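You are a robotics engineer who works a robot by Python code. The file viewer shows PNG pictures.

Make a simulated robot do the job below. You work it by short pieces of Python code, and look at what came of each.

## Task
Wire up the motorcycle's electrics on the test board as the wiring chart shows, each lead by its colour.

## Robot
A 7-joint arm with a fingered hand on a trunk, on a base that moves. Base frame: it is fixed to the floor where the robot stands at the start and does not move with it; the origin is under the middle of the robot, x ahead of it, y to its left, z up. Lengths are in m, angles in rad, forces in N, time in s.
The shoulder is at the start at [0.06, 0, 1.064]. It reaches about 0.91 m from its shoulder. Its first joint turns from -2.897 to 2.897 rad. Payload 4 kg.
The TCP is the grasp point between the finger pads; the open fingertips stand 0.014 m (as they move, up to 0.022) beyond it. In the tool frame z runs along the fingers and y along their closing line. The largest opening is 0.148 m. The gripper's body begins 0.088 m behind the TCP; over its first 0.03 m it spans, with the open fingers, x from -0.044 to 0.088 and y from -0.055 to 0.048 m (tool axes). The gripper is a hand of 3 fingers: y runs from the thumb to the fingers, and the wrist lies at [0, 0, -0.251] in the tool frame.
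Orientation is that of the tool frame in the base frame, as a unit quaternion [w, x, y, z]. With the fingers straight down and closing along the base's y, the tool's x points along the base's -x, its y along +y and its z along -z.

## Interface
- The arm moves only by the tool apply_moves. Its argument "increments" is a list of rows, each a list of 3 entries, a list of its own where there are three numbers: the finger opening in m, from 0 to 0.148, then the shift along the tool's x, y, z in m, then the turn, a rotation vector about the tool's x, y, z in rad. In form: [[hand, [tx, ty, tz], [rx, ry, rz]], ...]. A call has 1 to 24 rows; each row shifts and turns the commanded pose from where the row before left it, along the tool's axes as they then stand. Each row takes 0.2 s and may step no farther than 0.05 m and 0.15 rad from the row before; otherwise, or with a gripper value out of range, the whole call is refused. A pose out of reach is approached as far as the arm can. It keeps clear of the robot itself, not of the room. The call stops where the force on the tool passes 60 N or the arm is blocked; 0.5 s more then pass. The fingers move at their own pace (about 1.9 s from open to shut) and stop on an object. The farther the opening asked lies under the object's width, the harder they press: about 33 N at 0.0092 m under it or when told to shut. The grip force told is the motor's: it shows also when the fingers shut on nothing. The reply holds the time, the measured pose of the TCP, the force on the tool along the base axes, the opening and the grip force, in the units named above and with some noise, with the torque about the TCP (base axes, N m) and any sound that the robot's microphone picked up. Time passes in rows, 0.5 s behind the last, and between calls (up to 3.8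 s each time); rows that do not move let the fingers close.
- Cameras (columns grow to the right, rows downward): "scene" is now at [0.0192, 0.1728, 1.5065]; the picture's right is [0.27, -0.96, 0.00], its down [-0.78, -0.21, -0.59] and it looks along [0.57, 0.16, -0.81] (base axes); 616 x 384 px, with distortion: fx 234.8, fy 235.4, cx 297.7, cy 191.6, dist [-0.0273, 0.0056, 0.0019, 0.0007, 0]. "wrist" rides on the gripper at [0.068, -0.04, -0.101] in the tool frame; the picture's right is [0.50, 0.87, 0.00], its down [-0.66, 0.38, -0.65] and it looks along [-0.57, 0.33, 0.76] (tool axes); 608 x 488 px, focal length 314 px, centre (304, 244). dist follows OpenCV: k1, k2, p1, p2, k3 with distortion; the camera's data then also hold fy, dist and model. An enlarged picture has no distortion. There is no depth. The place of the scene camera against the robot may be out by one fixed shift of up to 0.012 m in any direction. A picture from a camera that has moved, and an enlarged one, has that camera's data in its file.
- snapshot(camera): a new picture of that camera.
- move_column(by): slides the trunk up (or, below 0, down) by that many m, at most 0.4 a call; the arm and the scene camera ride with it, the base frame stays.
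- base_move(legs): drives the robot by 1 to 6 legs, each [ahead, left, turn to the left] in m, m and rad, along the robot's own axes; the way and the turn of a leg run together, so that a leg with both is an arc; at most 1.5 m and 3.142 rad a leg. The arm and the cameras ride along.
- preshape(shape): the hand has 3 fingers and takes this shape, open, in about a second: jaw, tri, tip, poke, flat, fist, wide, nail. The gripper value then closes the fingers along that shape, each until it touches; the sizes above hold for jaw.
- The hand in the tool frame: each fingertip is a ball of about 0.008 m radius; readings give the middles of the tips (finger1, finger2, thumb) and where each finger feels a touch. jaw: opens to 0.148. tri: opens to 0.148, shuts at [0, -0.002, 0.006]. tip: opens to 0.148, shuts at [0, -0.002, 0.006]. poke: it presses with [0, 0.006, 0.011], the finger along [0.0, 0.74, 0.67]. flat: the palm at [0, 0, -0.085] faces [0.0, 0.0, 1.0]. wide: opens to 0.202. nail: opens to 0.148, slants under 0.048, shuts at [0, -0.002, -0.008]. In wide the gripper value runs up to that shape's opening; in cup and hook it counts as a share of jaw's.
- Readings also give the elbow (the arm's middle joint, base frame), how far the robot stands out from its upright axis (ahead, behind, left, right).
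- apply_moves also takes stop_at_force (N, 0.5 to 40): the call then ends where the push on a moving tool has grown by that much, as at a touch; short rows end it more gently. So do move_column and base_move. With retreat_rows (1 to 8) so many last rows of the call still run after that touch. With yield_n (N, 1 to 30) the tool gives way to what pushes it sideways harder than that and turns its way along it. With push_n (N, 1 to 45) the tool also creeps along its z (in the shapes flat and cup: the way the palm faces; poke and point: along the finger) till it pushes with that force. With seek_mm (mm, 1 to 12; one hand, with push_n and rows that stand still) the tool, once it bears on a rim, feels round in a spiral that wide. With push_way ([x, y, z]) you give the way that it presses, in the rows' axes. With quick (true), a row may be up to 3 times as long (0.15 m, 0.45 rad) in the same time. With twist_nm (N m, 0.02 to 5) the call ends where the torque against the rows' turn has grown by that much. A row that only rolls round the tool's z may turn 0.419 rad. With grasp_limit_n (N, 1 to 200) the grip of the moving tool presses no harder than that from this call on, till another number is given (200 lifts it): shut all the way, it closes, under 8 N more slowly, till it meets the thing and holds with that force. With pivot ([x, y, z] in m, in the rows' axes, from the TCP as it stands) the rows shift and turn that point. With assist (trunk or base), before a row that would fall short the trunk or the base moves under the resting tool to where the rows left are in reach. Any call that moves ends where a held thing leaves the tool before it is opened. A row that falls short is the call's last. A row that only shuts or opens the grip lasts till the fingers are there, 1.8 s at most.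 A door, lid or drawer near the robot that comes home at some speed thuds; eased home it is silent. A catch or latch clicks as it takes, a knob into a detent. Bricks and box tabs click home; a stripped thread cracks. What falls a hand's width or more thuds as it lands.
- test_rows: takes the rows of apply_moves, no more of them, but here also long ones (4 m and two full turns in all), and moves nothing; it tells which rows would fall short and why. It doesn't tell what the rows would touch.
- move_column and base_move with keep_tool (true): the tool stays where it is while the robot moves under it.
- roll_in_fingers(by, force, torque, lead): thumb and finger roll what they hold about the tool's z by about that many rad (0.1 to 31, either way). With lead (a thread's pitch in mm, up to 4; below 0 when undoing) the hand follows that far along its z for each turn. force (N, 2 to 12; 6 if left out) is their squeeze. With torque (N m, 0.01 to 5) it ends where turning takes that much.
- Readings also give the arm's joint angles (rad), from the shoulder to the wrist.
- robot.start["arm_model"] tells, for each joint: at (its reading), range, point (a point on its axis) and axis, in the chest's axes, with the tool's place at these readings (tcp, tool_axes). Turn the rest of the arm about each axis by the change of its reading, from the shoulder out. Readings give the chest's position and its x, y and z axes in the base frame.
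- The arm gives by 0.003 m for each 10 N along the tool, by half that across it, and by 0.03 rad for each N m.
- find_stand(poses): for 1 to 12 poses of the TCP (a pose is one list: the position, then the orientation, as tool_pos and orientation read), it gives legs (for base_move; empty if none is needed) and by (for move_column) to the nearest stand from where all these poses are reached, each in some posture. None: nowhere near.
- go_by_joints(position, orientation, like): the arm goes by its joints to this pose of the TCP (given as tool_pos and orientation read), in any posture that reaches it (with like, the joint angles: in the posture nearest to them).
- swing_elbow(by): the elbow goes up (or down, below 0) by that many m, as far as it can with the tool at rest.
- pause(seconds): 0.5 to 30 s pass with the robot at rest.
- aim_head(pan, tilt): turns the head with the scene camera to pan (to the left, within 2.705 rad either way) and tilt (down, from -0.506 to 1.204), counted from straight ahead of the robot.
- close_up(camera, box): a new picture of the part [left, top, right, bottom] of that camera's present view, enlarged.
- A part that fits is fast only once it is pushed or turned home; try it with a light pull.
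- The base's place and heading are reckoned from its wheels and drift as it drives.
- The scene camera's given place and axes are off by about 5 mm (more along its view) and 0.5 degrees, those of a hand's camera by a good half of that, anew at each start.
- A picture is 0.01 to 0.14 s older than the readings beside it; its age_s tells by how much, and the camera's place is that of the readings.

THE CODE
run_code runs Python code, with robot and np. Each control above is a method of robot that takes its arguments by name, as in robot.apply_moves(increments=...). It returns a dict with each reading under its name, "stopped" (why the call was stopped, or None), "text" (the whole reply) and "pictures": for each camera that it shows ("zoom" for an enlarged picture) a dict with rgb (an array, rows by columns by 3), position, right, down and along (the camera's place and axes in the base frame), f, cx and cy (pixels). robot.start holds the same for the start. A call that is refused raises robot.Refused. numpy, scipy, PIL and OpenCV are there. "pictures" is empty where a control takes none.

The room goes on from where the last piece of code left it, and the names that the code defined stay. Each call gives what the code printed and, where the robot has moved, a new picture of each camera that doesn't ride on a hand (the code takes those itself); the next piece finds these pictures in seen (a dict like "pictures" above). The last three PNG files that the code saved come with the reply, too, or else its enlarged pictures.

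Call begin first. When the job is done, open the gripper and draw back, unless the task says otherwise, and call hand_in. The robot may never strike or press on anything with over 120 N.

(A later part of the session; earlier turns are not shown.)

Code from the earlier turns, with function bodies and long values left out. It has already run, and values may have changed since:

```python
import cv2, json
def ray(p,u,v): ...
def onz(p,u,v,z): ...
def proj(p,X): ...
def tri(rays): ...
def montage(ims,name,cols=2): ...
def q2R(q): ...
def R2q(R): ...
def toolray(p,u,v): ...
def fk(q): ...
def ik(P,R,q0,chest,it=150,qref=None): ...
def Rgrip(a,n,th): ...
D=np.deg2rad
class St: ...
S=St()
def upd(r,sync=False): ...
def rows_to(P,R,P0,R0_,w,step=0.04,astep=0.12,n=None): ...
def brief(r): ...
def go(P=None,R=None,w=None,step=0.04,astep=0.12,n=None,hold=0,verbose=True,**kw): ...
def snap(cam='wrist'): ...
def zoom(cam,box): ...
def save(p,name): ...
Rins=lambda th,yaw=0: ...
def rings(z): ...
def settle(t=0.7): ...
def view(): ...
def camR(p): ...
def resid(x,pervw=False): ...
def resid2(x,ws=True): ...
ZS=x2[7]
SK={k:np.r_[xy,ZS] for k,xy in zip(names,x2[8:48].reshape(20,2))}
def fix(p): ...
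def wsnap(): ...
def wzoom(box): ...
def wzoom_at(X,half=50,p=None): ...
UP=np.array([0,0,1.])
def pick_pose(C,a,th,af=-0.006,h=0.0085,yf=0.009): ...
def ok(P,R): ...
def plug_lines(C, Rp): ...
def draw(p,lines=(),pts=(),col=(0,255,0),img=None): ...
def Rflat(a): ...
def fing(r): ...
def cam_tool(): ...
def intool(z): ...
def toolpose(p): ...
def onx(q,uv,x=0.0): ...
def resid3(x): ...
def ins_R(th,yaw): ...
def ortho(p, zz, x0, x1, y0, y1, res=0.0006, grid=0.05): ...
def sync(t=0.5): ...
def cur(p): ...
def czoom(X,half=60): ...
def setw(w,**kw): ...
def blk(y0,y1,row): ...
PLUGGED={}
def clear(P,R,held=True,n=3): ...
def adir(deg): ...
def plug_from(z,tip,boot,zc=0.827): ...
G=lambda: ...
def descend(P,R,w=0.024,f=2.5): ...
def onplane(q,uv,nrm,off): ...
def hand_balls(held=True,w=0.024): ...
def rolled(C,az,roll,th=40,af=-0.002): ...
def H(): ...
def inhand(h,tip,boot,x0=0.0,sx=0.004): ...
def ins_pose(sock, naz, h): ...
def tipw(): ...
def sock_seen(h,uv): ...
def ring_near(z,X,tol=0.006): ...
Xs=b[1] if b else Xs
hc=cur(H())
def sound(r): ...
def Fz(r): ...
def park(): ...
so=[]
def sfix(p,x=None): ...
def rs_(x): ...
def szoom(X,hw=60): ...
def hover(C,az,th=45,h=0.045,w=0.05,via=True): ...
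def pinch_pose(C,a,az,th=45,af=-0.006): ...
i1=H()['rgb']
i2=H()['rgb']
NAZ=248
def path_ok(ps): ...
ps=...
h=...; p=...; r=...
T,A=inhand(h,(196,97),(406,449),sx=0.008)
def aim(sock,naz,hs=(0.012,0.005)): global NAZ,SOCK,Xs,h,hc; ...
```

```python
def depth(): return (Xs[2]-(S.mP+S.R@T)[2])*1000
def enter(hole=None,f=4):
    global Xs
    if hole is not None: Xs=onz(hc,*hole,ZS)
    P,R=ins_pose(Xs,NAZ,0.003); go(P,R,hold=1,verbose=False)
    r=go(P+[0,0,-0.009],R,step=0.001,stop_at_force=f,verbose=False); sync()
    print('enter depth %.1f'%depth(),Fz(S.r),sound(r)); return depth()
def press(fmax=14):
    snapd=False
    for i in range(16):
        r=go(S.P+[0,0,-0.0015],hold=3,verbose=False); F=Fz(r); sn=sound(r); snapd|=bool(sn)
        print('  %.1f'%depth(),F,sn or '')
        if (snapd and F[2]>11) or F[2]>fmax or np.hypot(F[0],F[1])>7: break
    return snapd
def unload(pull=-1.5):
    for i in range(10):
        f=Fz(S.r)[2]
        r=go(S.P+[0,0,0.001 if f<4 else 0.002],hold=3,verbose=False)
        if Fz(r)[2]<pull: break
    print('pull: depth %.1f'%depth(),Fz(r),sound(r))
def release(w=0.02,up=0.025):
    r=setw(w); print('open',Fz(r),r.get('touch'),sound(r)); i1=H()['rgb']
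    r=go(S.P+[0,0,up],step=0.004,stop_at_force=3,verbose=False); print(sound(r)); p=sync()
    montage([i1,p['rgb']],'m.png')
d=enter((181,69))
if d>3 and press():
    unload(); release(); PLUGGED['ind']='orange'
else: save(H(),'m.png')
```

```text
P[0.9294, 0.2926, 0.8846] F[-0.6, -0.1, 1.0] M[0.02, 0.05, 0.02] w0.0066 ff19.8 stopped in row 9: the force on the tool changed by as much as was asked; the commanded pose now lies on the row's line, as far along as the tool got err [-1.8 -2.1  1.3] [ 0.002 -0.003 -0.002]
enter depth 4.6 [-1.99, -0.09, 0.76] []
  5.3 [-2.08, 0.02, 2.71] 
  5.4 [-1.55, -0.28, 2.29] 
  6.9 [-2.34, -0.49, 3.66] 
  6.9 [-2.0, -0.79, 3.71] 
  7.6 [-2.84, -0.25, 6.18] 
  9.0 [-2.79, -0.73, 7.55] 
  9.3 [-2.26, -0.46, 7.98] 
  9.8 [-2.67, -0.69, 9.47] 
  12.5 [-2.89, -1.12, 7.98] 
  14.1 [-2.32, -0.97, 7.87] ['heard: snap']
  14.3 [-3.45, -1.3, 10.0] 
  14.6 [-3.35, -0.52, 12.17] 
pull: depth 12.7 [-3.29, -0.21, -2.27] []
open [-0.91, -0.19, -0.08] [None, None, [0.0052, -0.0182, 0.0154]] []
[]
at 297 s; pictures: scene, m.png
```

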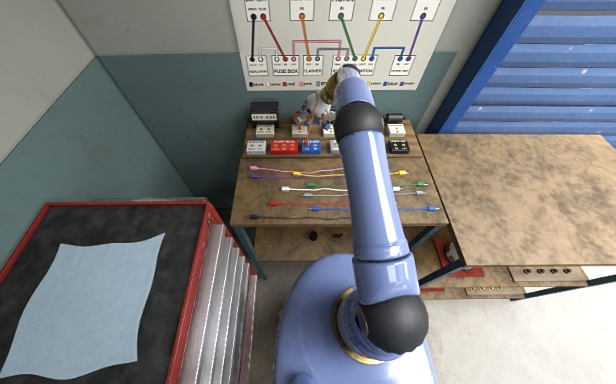

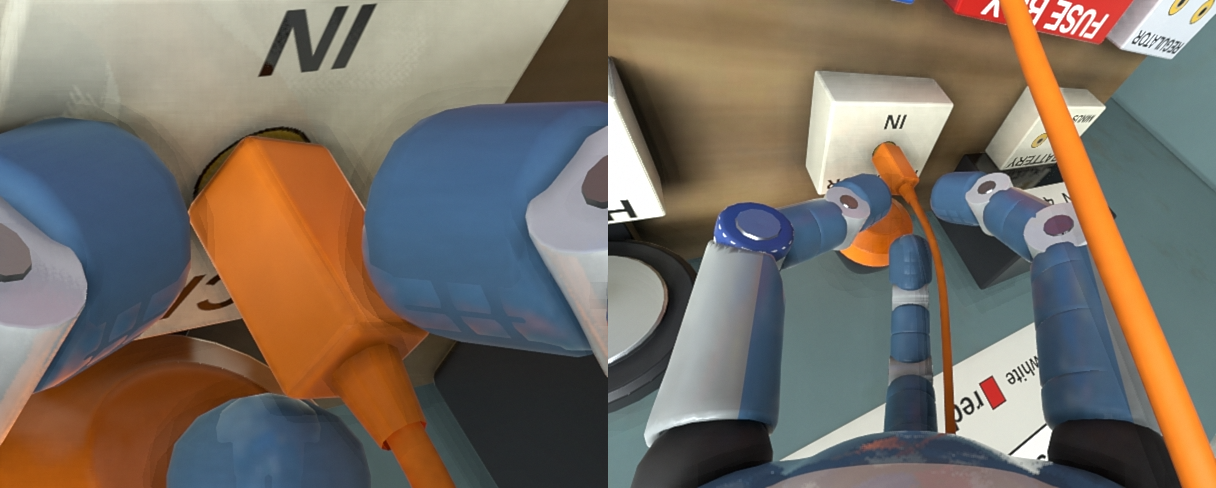

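```python
r=go(S.P+0.08*adir(250)+[0,0,0.015],w=0.03,step=0.005,stop_at_force=2.5); print(sound(r))
p=sync()
r=go(S.P+0.06*adir(230)+[0,0,0.07],step=0.01,stop_at_force=3)
park()
s=szoom([0.84,0.2,0.88],75); montage([p['rgb'],s['rgb']],'m.png')
```

```text
P[0.922, 0.2727, 0.9039] F[0.3, 1.1, -2.0] M[-0.02, -0.12, -0.04] w0.0283 ff0.1 stopped in row 7: the force on the tool changed by as much as was asked; the commanded pose now lies on the row's line, as far along as the tool got err [ 19.   53.7 -13.7] [ 0.    -0.002 -0.001]
[]
P[0.922, 0.2729, 0.9058] F[-0.3, 1.2, -2.4] M[-0.05, -0.15, -0.07] w0.0283 ff0.0 stopped in row 1: the force on the tool changed by as much as was asked; the commanded pose now lies on the row's line, as far along as the tool got err [ 38.   45.4 -68.3] [-0.002 -0.003 -0.003]
P[0.8762, 0.2356, 0.9108] F[-0.5, 0.3, 1.8] M[-0.07, 0.0, -0.03] w0.0266 ff0.0 stopped in row 4: the force on the tool passed its limit at 64 N (the readings are from after the stop); the commanded pose is now the measured one err [ 256.2  285.6 -139.2] [ 0.145 -0.145  0.226]
at 302 s; hardest force stop 64 N; pictures: scene, m.png
```

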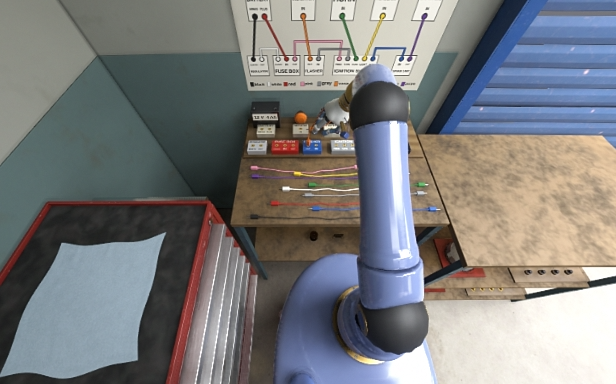

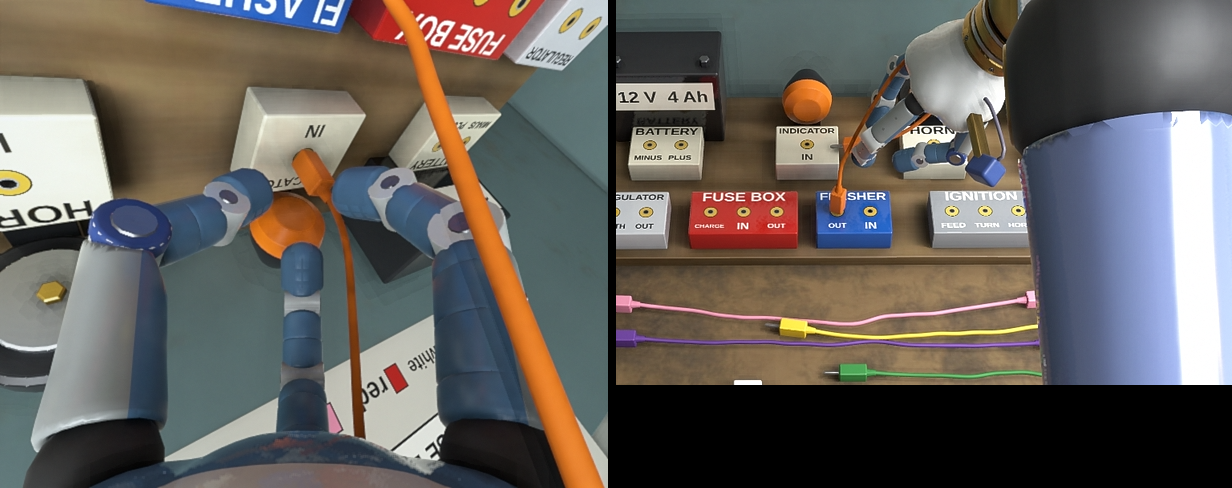

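```python
del PLUGGED['ind']
p=wsnap(); s=szoom([0.88,0.23,0.93],35); s2=szoom([0.86,0.28,0.88],28)
print(S.r['text'])
montage([p['rgb'],s['rgb'],wzoom([280,280,540,488])['rgb'],s2['rgb']],'m.png')
```

```text
time: 301.9
tool_pos: [0.8739, 0.2349, 0.9111]
orientation: [0.073, 0.136, 0.953, 0.26]
force: [0.0, -0.6, 0.9]
mean force: [-0.07, -0.09, 0.3]
moment: [-0.03, -0.02, -0.02]
gripper_width: 0.0267
finger_force: 0.0
shape: tip
fingertips: [[0.0199, 0.0111, 0.0062], [-0.0191, 0.0115, 0.0058], [-0.0001, -0.0215, 0.0064]]
joint angles: [-0.136, 0.866, -0.361, 1.286, 0.953, 1.047, -1.871]
elbow: [0.532, 0.1791, 1.2576]
trunk travel left (down, up): [-0.499, 0.091]
robot x, y, heading: [0.1935, 0.1478, 0.009]
stands out: [0.736, 0.317, 0.329, 0.261]
chest position: [0.194, 0.1506, 1.0647]
chest axes: [[0.9999, 0.0108, -0.0002], [-0.0108, 0.9999, -0.0001], [0.0002, 0.0001, 1.0]]
head pan, tilt: [-0.002, 1.002]
stops so far: 1, the hardest at 64 N
at 302 s; pictures: m.png
```

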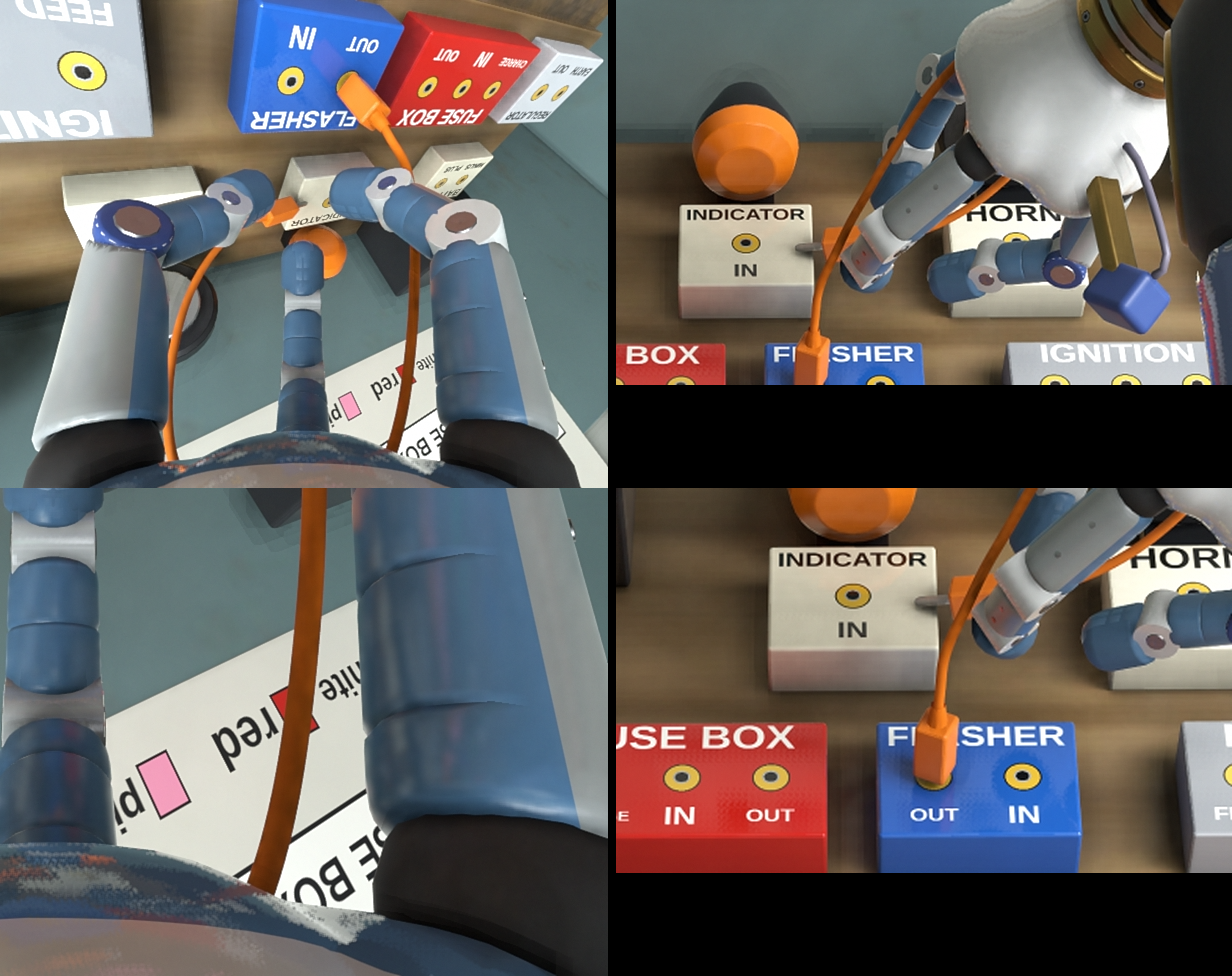

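```python
class Stop(Exception): pass
def mv(P=None,R=None,w=None,f=3,step=0.01,astep=0.06,hold=0,verbose=False):
    r=go(P,R,w=w,step=step,astep=astep,hold=hold,verbose=verbose,stop_at_force=f)
    if r['stopped']: raise Stop(r['stopped'])
    return r
def park():
    mv([0.62,-0.05,1.08],Rins(70,60),step=0.03,f=4); sync()
sync()
try: mv(S.P+[-0.008,-0.01,0.016],step=0.004,f=2,hold=2,verbose=True)
except Stop as e: print('STOP',e)
p=sync(); s=szoom([0.88,0.23,0.93],35); montage([p['rgb'],s['rgb']],'m.png')
```

```text
P[0.8664, 0.2234, 0.9268] F[0.18, -0.28, -0.04] M[0.05, 0.0, 0.0] w0.0285 ff0.1  err [ 0.3 -1.4 -0.1] [-0.001  0.001  0.   ]
at 305 s; pictures: scene, m.png
```

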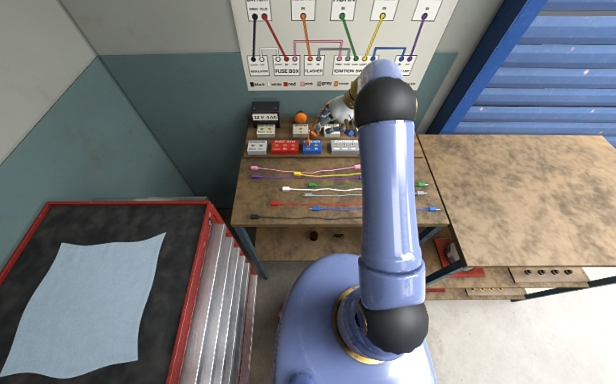

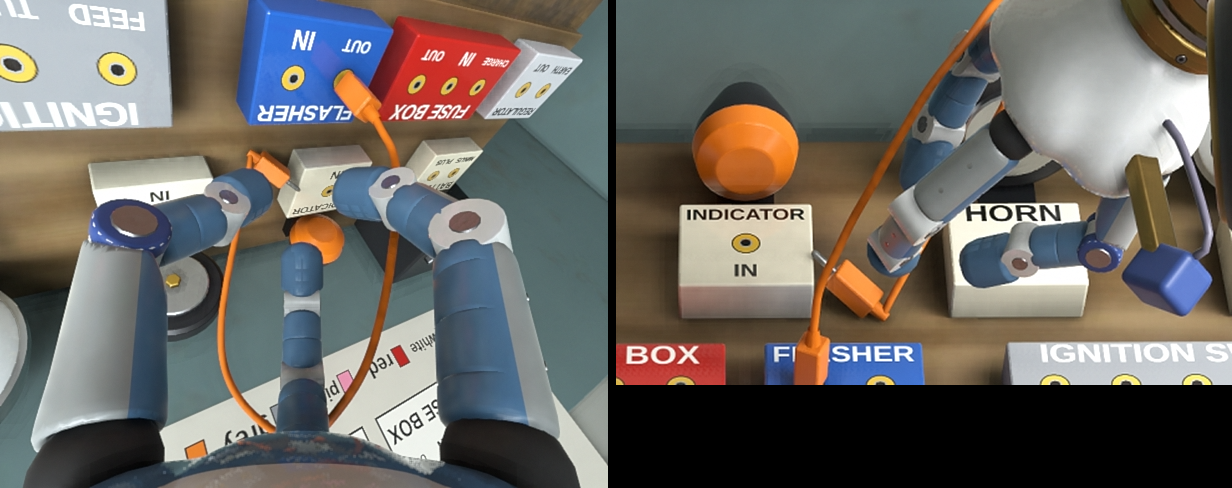

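```python
ims=[]
try:
    for i in range(3):
        mv(S.P+[-0.012,-0.016,0.018],step=0.004,f=2,hold=2,verbose=True)
        p=sync(); ims.append(p['rgb'])
except Stop as e: print('STOP',e)
s=szoom([0.88,0.23,0.93],40); montage(ims+[s['rgb']],'m.png')
```

```text
P[0.8541, 0.2095, 0.9439] F[-0.07, -0.22, 0.03] M[0.0, 0.0, 0.01] w0.0285 ff0.1  err [-0.5  1.8 -1.1] [ 0.001 -0.     0.001]
P[0.8435, 0.1915, 0.9625] F[-0.09, 0.21, 0.46] M[0.0, 0.01, 0.01] w0.0285 ff0.0  err [ 1.1 -2.2  0.2] [ 0.     0.002 -0.001]
P[0.8298, 0.1773, 0.9806] F[0.02, -0.05, -0.16] M[-0.03, 0.01, 0.02] w0.0285 ff0.0  err [-1.6  1.1  0.4] [-0.    -0.003  0.001]
at 312 s; pictures: scene, m.png
```

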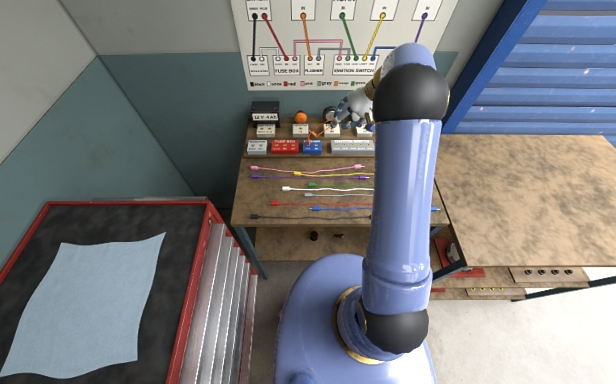

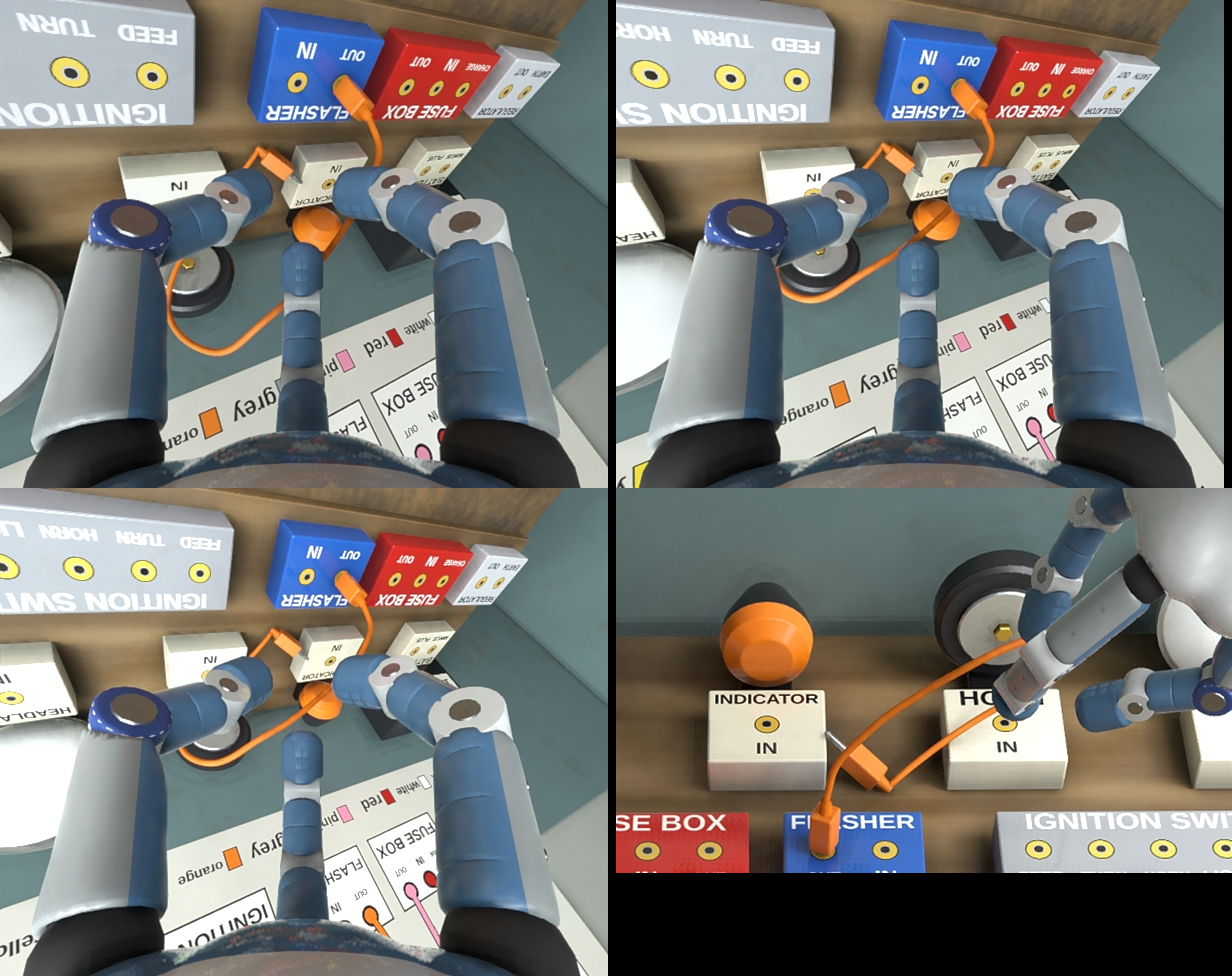

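```python
def reg(show=True):
    # compare rings seen now with the map
    out=[]
    for x0 in (0,204,408):
        for y0 in (0,164):
            z=cur(zoom('wrist',[x0,y0,x0+200,y0+160]))
            for u,v,d in rings(z):
                Y=onz(z,u,v,ZS); k=min(SK,key=lambda k:np.linalg.norm(SK[k]-Y))
                if np.linalg.norm(SK[k]-Y)<0.012: out.append((k,Y-SK[k]))
    if show: print([(k,(d[:2]*1000).round(1).tolist()) for k,d in out])
    return out
p=sync(); reg()
B1=czoom([0.91,0.262,0.845],45); B2=czoom([0.843,0.277,0.87],45)
mv([0.80,0.25,1.02],Rins(85,60),w=0.1,step=0.02); p=sync(); reg()
B3=czoom([0.91,0.262,0.845],45); 
montage([B1['rgb'],B2['rgb'],B3['rgb'],p['rgb']],'m.png'); BP=p
```

```text
[('ihorn', [-0.3, -0.6]), ('turn', [-0.2, -0.5]), ('head', [-0.0, -0.6]), ('flin', [-0.2, -0.3]), ('fout', [-0.2, -0.0]), ('ind', [0.0, -0.1]), ('fin', [-0.1, 0.1]), ('charge', [-0.2, 0.1]), ('regout', [-0.1, 0.2]), ('earth', [-0.1, 0.1])]
[('fout', [-0.5, -1.0]), ('flin', [-0.5, -1.0]), ('ind', [-0.5, -1.0]), ('horn', [-0.5, -1.2]), ('earth', [-0.5, -0.9]), ('fin', [-0.5, -0.8]), ('plus', [-0.4, -0.9])]
at 317 s; pictures: scene, m.png
```

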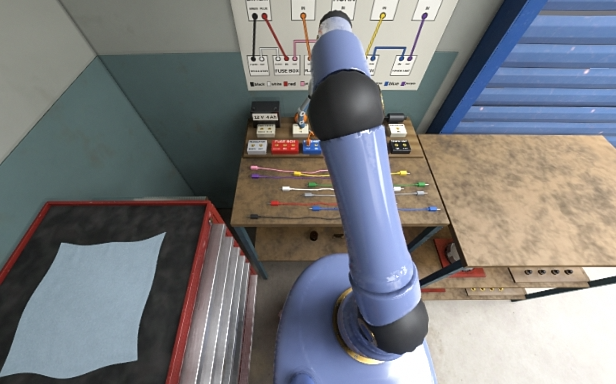

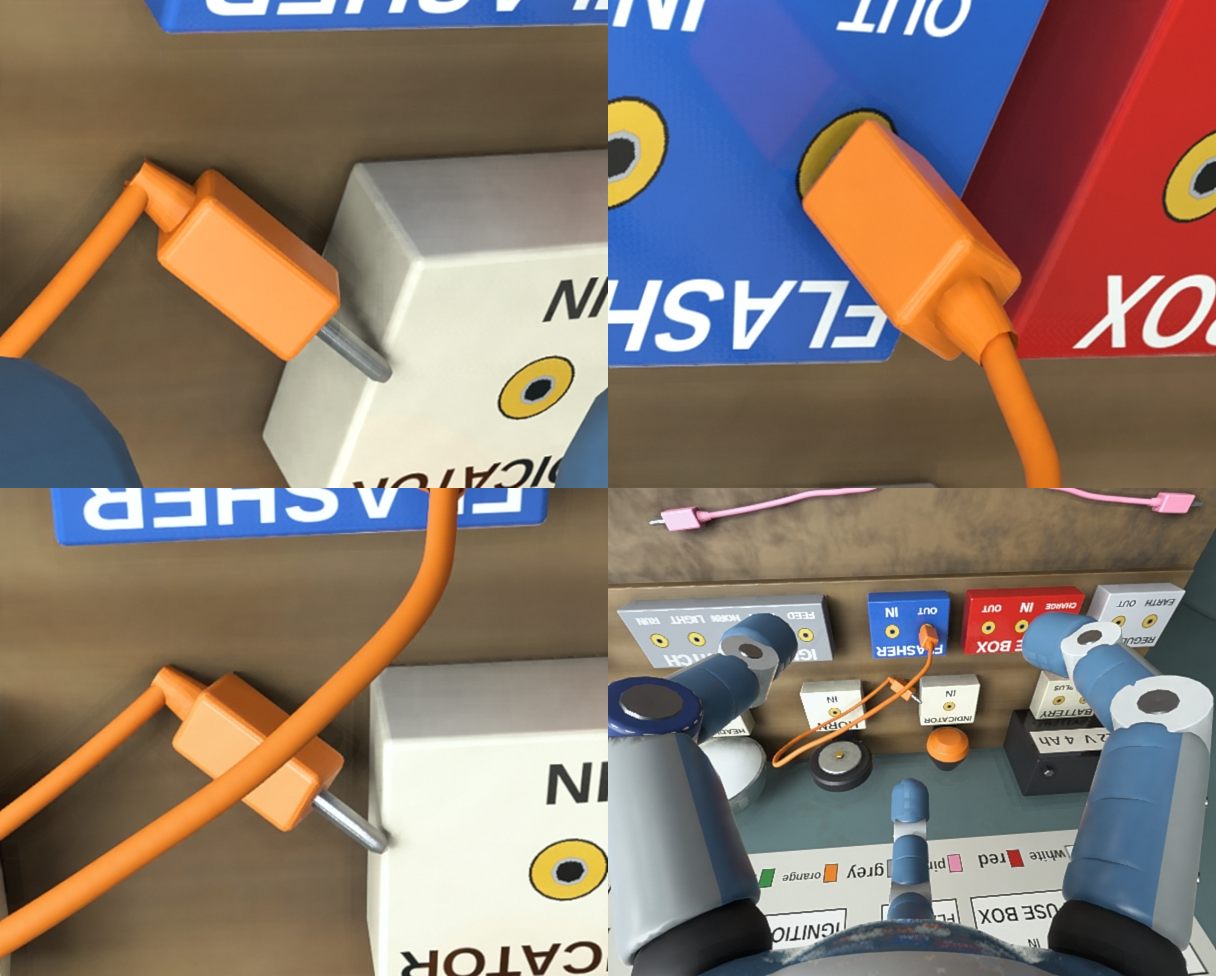

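```python
def Rup(naz): n=adir(naz); a=-UP; return np.c_[a,np.cross(n,a),n]
im=draw(B2,plug_lines(SK['flout']+[0,0,0.012],Rup(160)))
print('boot end',onz(B2,389,350,0.886),onz(B2,389,350,0.889),SK['flout'])
print('loose tip',tri([ray(B1,389,378),ray(B3,387,849-488)]))
print('loose boot',tri([ray(B1,138,174),ray(B3,160,678-488)]))
s=szoom([0.88,0.23,0.9],40)
mv([0.74,0.05,1.06],Rins(75,40),w=0.1,step=0.02); p=sync()
s=szoom([0.90,0.21,0.89],38)
montage([im,s['rgb']],'m.png')
```

```text
boot end [0.8451 0.28   0.886 ] [0.843  0.2769 0.889 ] [0.8433 0.2774 0.8539]
loose tip (array([0.9242, 0.2741, 0.8577]), [np.float64(0.00014509227988976462), np.float64(0.00014509227988960895)])
loose boot (array([0.9051, 0.2397, 0.8352]), [np.float64(2.800029220716725e-05), np.float64(2.8000292207369154e-05)])
at 327 s; pictures: scene, m.png
```

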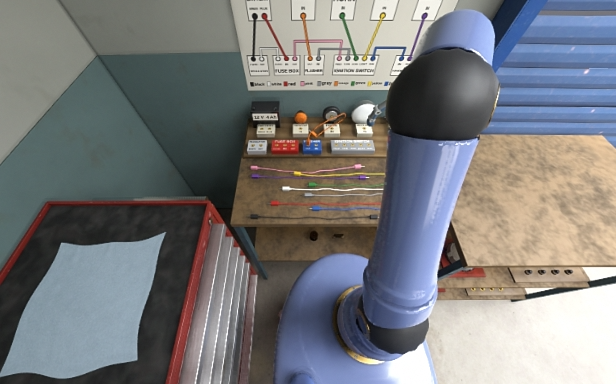

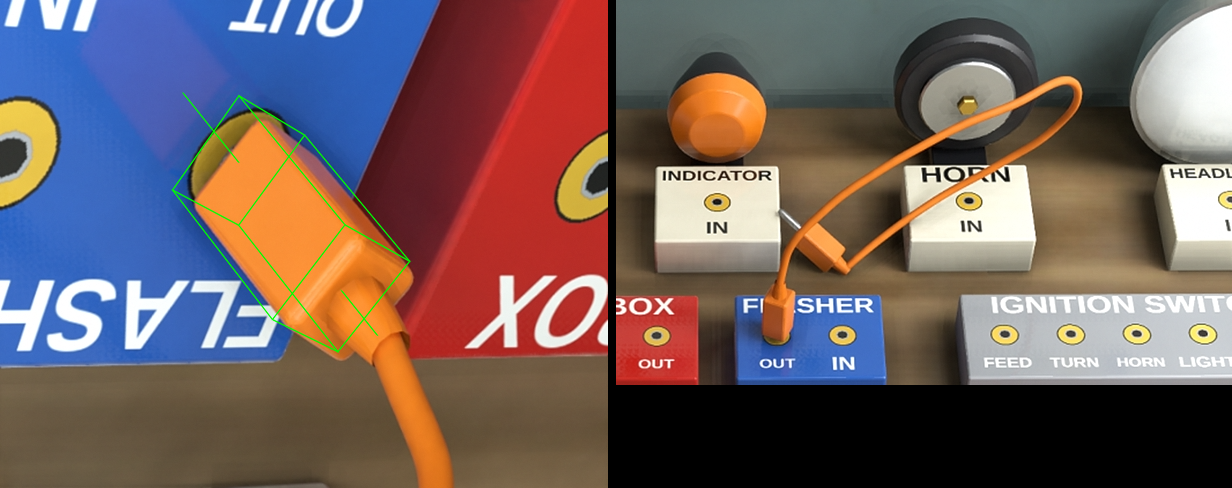

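```python
old=sfix([o[0] for o in so if o[3]=='flin'][0]); new=szoom([0.89,0.22,0.854],45)
def crop(p,X,hw=45,k=6):
    u,v=proj(p,X); M=np.array([[k,0,-k*(u-hw)],[0,k,-k*(v-hw)]]); return cv2.warpAffine(p['rgb'],M,(2*hw*k,2*hw*k),flags=cv2.INTER_CUBIC)
def align(p,key):
    b=min(rings(p),key=lambda r_:np.hypot(*(proj(p,SK[key])-r_[:2]))); d=np.array(b[:2])-proj(p,SK[key]); q=dict(p);q['cx']+=d[0];q['cy']+=d[1]; print(d); return q
X=SK['flout']+[0,-0.008,0.015]
montage([crop(align(old,'flin'),X),crop(align(new,'flin'),X)],'m.png')
```

```text
[0.1029 0.1511]
[-0.0819  0.0358]
at 327 s; pictures: m.png
```

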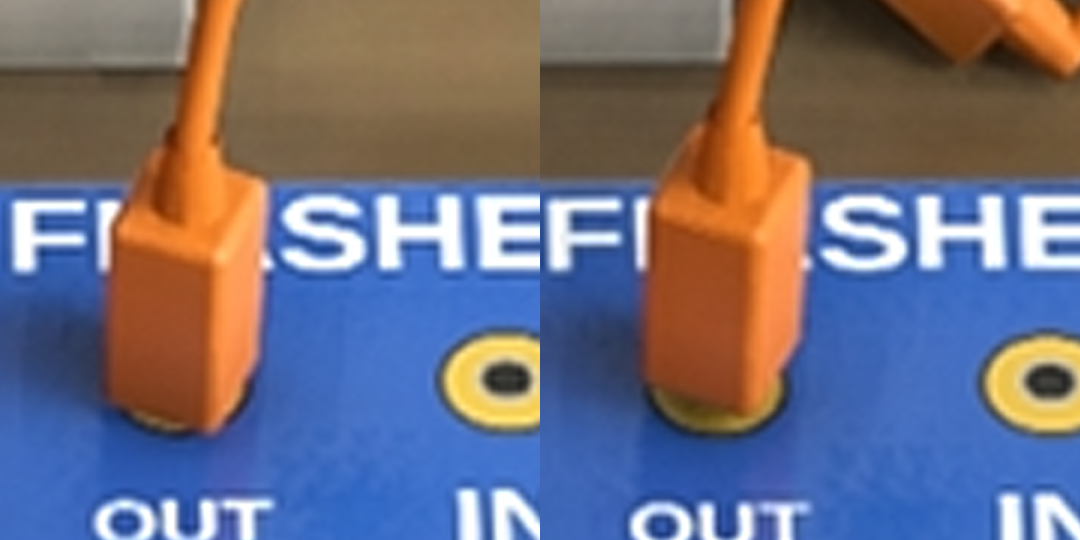

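```python
def trace(pa,la,pb,lb,n=200):
    # match polyline la in picture pa against polyline lb in pb
    lb=np.array(lb,float); t=np.r_[0,np.cumsum(np.linalg.norm(np.diff(lb,axis=0),axis=1))]; tt=np.linspace(0,t[-1],n)
    pts=np.c_[np.interp(tt,t,lb[:,0]),np.interp(tt,t,lb[:,1])]; rb=[ray(pb,*q) for q in pts]; out=[]
    for q in la:
        ra=ray(pa,*q); c=[tri([ra,r_]) for r_ in rb]; k=int(np.argmin([e[1][0] for e in c])); out.append(c[k][0]); print(q,c[k][0],round(c[k][1][0]*1000,1))
    return np.array(out)
zc=czoom([0.92,0.2,0.89],130)
montage([zc['rgb'],s['rgb'],cv2.resize(BP['rgb'][120:320,140:390],None,fx=2.4,fy=2.4,interpolation=cv2.INTER_CUBIC)],'m.png')
```

```text
at 327 s; pictures: m.png
```

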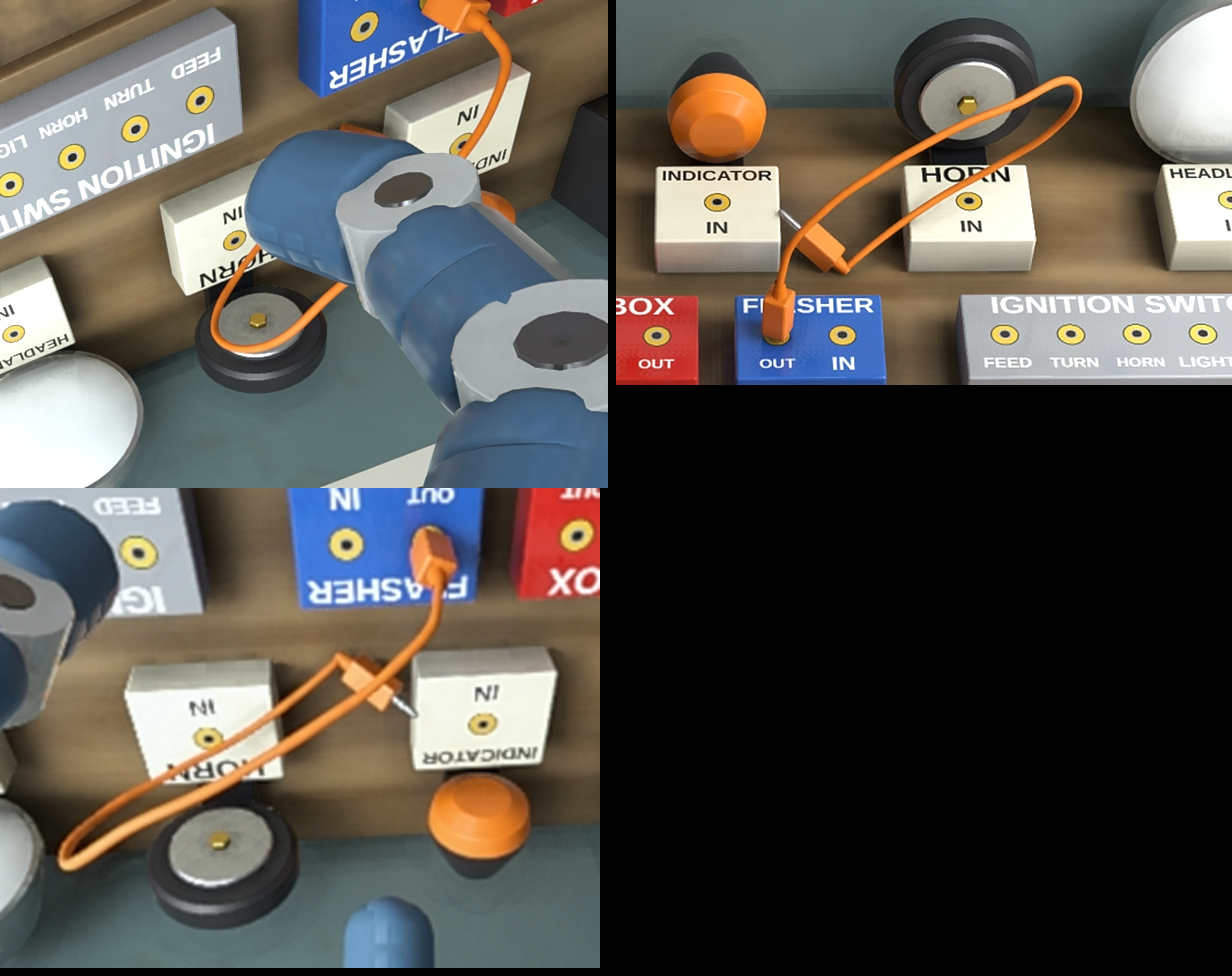

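```python
f_=lambda q:((q[0]+0.5)/2.4-0.5+140,(q[1]-488+0.5)/2.4-0.5+120)
g_=lambda q:(q[0]-616,q[1])
low_b=[f_(q) for q in [(339,657),(280,706),(230,739),(160,778),(110,813),(75,843),(63,862)]]
up_b=[f_(q) for q in [(437,590),(432,625),(400,663),(340,710),(280,749),(200,792),(130,826),(90,855),(66,866)]]
L1=trace(s,[g_(q) for q in [(850,265),(875,242),(905,219),(940,197),(980,172),(1020,150),(1055,127),(1077,100)]],BP,low_b)
L2=trace(s,[g_(q) for q in [(783,275),(795,238),(830,200),(880,165),(940,135),(1000,109),(1040,90),(1070,80)]],BP,up_b)
```

```text
(234, 265) [0.8987 0.2401 0.8451] 0.1
(259, 242) [0.8979 0.2291 0.8609] 0.0
(289, 219) [0.9063 0.2147 0.8678] 0.1
(324, 197) [0.9121 0.1983 0.8763] 0.1
(364, 172) [0.9124 0.181  0.8915] 0.1
(404, 150) [0.9191 0.1626 0.8989] 0.1
(439, 127) [0.9267 0.1465 0.9059] 0.1
(461, 100) [0.9193 0.1405 0.9278] 0.0
(167, 275) [0.9072 0.2724 0.8301] 0.0
(179, 238) [0.8402 0.2706 0.9174] 0.7
(214, 200) [0.8344 0.2575 0.945 ] 0.0
(264, 165) [0.8447 0.2365 0.9552] 0.1
(324, 135) [0.8604 0.2102 0.9578] 0.0
(384, 109) [0.8723 0.184  0.9617] 0.0
(424, 90) [0.8867 0.1652 0.9598] 0.1
(454, 80) [0.9009 0.1497 0.9539] 0.0
at 327 s; pictures: none, as the robot has not moved
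```

```python
def regrip_pose(sock,naz,th=65,lift=0.0,hf=0.0185,nf=0.0005):
    R=Rgrip([0,0,-1],adir(naz),D(th)); F=np.array(sock)+[0,0,hf+lift]+nf*adir(naz)
    return F-R@np.array([0,0.009,0.006]),R
P,R=regrip_pose(SK['flout'],160,lift=0.0026); print(clear(P,R,0.021))
back=lambda P,R,d: P-d*R[:,2]
try:
    mv([0.70,0.2,1.06],Rins(70,10),w=0.03,step=0.03,f=4)
    mv(P+0.10*adir(160)+[0,0,0.10],R,step=0.03,f=4)
    mv(P+0.045*adir(160)+[0,0,0.02],R,w=0.021,step=0.01,f=2,hold=2)
except Stop as e: print('STOP',e)
p=sync(); reg(); z=czoom(SK['flout']+[0,0,0.015],70)
montage([p['rgb'],draw(z,plug_lines(SK['flout']+[0,0,0.0146],Rup(160)))],'m.png')
```

```text
[('plug_flout', 'f20', 0.5), ('fl', 'th0', 1.5), ('board', 'th0', 22.4)]
[('fout', [-1.3, 0.4]), ('ind', [-2.1, 0.6])]
at 345 s; pictures: scene, m.png
```

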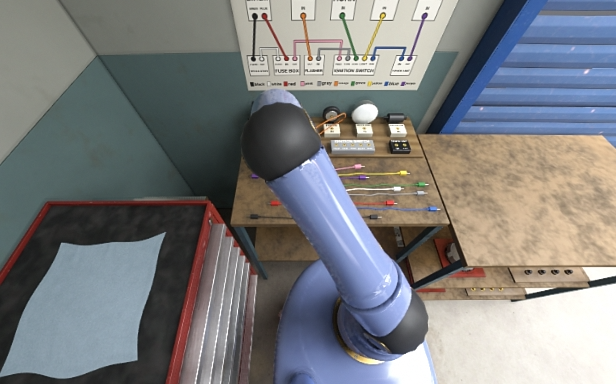

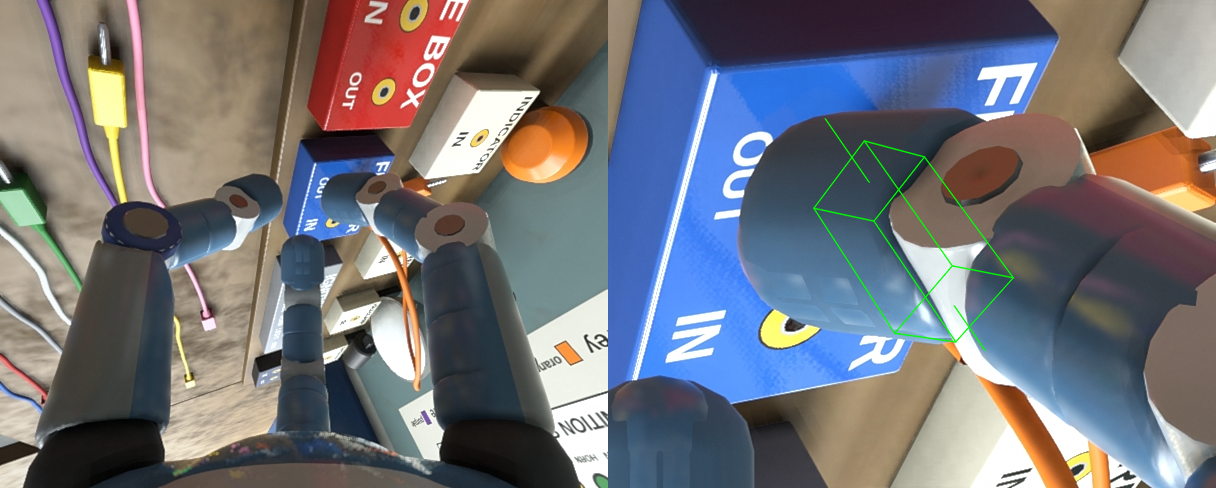

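```python
off=np.array([-0.0012,0.0003,0])
P,R=regrip_pose(SK['flout']+off,160,lift=0.0026)
try:
    setw(0.023)
    mv(P+0.02*adir(160)+[0,0,0.006],R,step=0.005,f=2,hold=1); sync(); o=reg()
    mv(P+[0,0,0.001],R,step=0.003,f=2,hold=2)
except Stop as e: print('STOP',e)
p=sync(); reg(); z=cur(G()); print(fing(S.r),Fz(S.r))
montage([p['rgb'],draw(z,plug_lines(SK['flout']+off+[0,0,0.0146],Rup(160)))],'m.png')
```

```text
[('fout', [0.2, 0.2]), ('flin', [0.4, 0.1]), ('ind', [0.6, 0.1])]
[('fout', [0.2, -0.2]), ('feed', [0.2, -0.9]), ('ind', [0.6, -0.3])]
w0.0228 ff0.0 tips[[0.0173, 0.0098, 0.0062], [-0.0156, 0.0102, 0.0055], [-0.0002, -0.0188, 0.006]] touchNone [0.06, -0.04, 0.02]
at 350 s; pictures: scene, m.png
```

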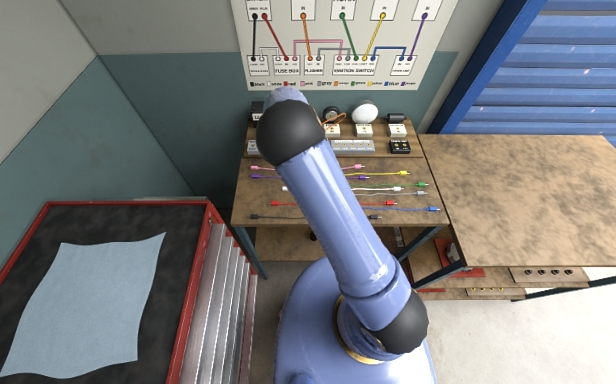

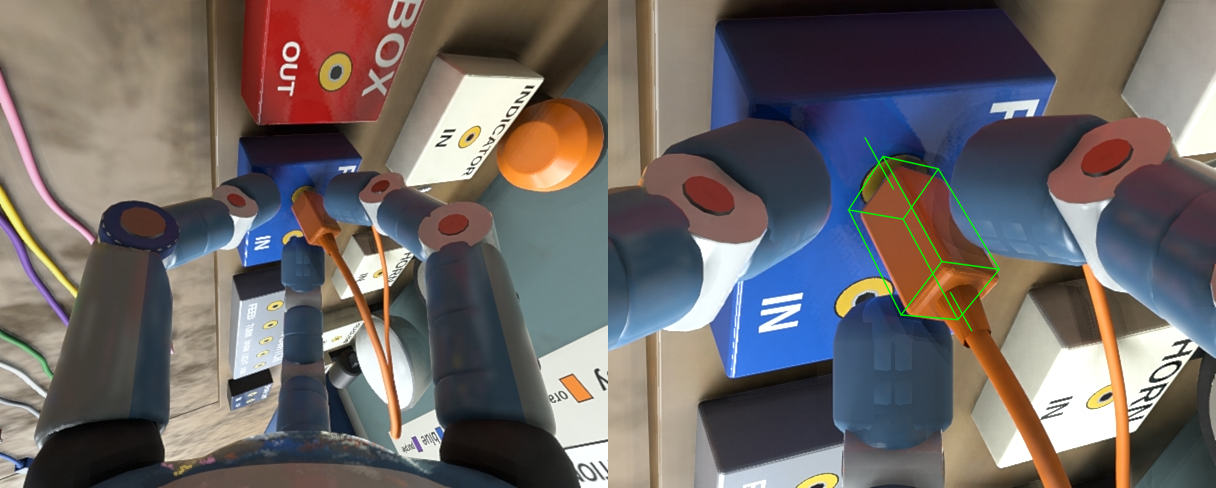

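```python
mv(S.P+[0.0013,-0.0005,-0.001],hold=1)
r=setw(0.0,grasp_limit_n=8); r=go(hold=2,verbose=False); print(fing(r),Fz(r))
r=go(w=0.0,hold=4,grasp_limit_n=20,verbose=False); print(fing(r),Fz(r)); i1=H()['rgb']
for i in range(8):
    r=go(S.P+[0,0,0.0025],hold=2,verbose=False); print(r['tool_pos'],Fz(r),sound(r))
    if Fz(r)[2]<-15 or r['stopped']: break
del PLUGGED['flout']
h=H(); print(fing(r)); montage([i1,h['rgb']],'m.png')
```

```text
w0.0070 ff8.5 tips[[0.0103, 0.0057, 0.0058], [-0.0131, 0.0057, 0.0051], [-0.0005, -0.0055, 0.0052]] touch[[0.006, 0.0052, 0.0054], [-0.0063, 0.0054, 0.0055], [-0.0006, 0.0009, 0.0059]] [1.33, -0.42, 0.06]
w0.0071 ff19.7 tips[[0.0103, 0.0057, 0.0058], [-0.0116, 0.0054, 0.0048], [0.0001, -0.0033, 0.0025]] touch[[0.006, 0.0051, 0.005], [-0.0055, 0.0062, 0.0045], [-0.0002, 0.0019, 0.0048]] [0.81, 0.23, -0.2]
[0.8325, 0.2805, 0.8787] [1.37, 0.75, -4.67] []
[0.8333, 0.2792, 0.8818] [-0.35, 0.54, 0.07] ['heard: pop']
[0.8328, 0.2813, 0.884] [0.02, 0.66, -0.56] []
[0.8334, 0.2802, 0.8861] [0.13, -0.18, -0.38] []
[0.8337, 0.28, 0.8889] [0.26, 0.34, -0.44] []
[0.8329, 0.2789, 0.8908] [-0.02, 0.34, -0.45] []
[0.8327, 0.2795, 0.8929] [-0.18, -0.21, 0.2] []
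[0.8325, 0.2788, 0.896] [-0.39, 0.38, -0.31] []
w0.0071 ff20.4 tips[[0.0095, 0.0054, 0.0039], [-0.0111, 0.006, 0.0055], [0.0002, -0.0033, 0.0027]] touch[[0.0062, 0.0049, 0.0037], [-0.0067, 0.0062, 0.0051], [-0.0002, 0.0022, 0.0052]]
at 362 s; pictures: scene, m.png
```

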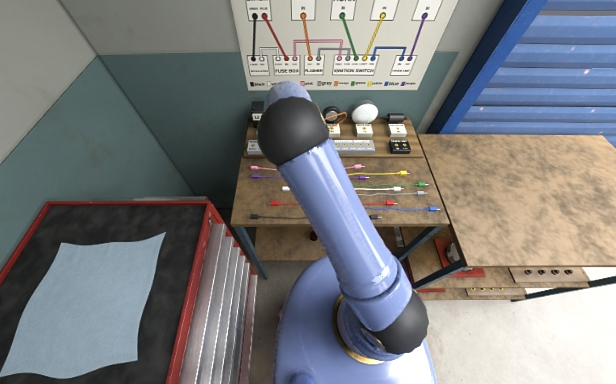

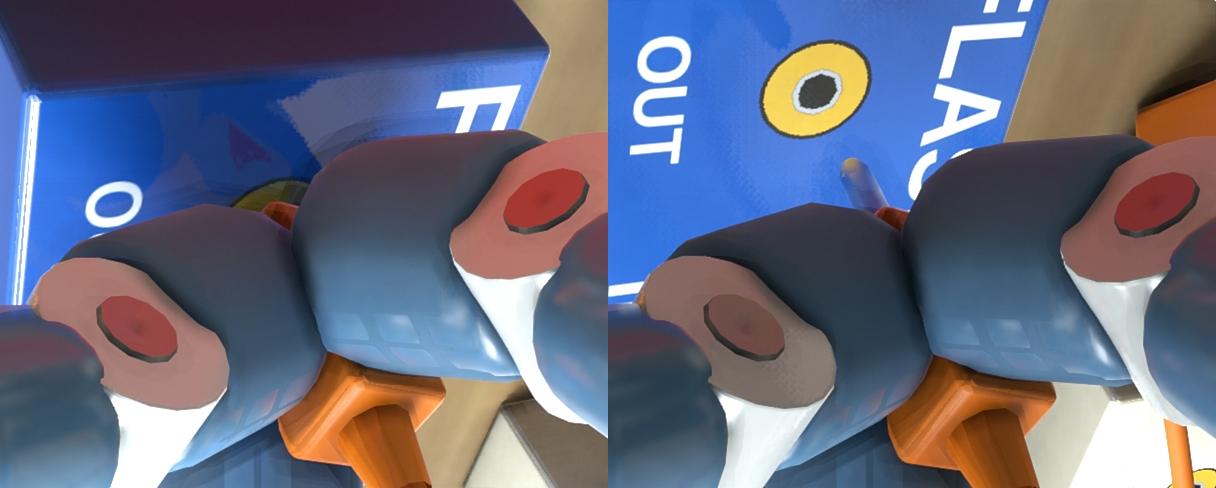

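```python
HB=[240,150,390,270]
sync(); ims=[]
try:
    mv([0.825,0.275,0.98],step=0.01,f=2); ims.append(sync()['rgb'])
    mv([0.84,0.265,1.07],step=0.01,f=2); ims.append(sync()['rgb'])
    mv([0.85,0.26,1.15],step=0.01,f=2); ims.append(sync()['rgb'])
except Stop as e: print('STOP',e)
h=H(); print(S.r['joint angles'])
montage(ims+[h['rgb']],'m.png')
```

```text
[-0.7, 0.597, -0.784, 1.066, 0.237, 1.222, 0.417]
at 376 s; pictures: scene, m.png
```

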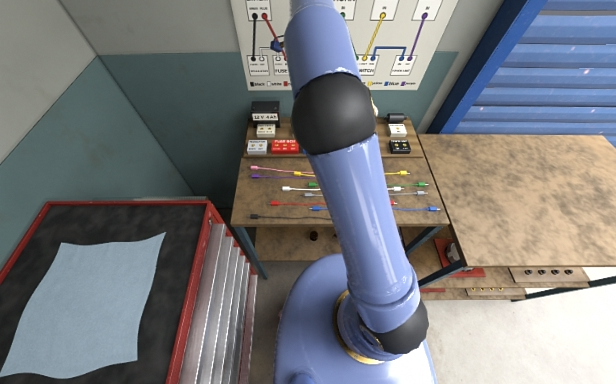

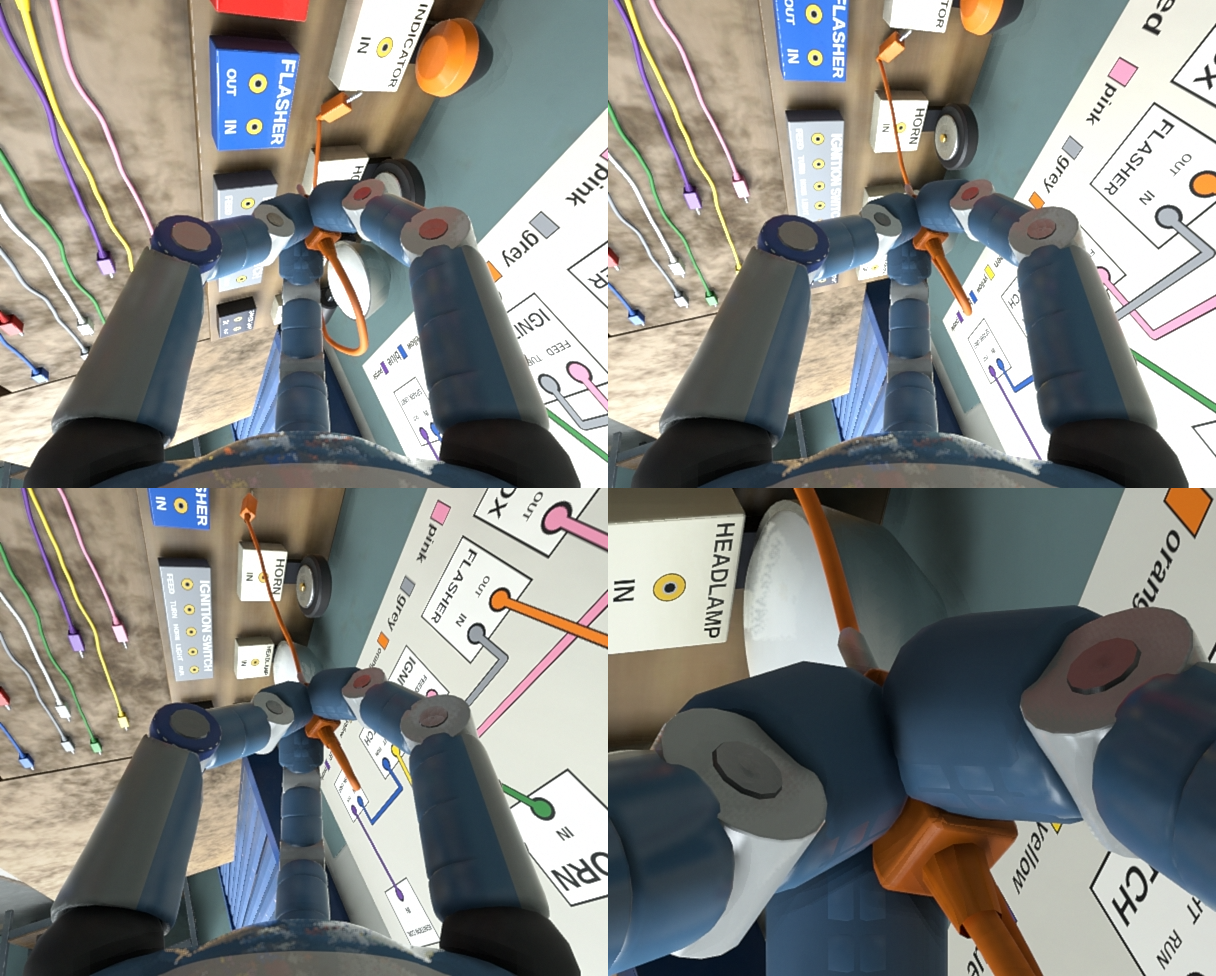

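```python
T,A=inhand(h,(845-608,630-488),(978-608,929-488))
try:
    mv([0.83,0.26,1.225],step=0.01,f=2); p1=sync()
    mv([0.72,0.28,1.225],step=0.01,f=2)
    P,R=ins_pose([0.67,0.33,1.19],255,0)
    if ok(P,R): mv(P,R,step=0.01,astep=0.05,f=3)
except Stop as e: print('STOP',e)
robot.pause(seconds=2); p=sync(); s=szoom([0.67,0.36,1.02],110); print(S.r['joint angles'])
montage([p1['rgb'],p['rgb'],s['rgb']],'m.png')
```

```text
tip [ 0.0009 -0.0023  0.0318] axis [ 0.0331 -0.3659  0.9301] len 0.0456 theta 68.5 skew 1.9 finger behind front 0.0136
[-0.904, 0.178, -0.853, 1.365, 0.489, 1.527, -1.314]
at 397 s; pictures: scene, m.png
```

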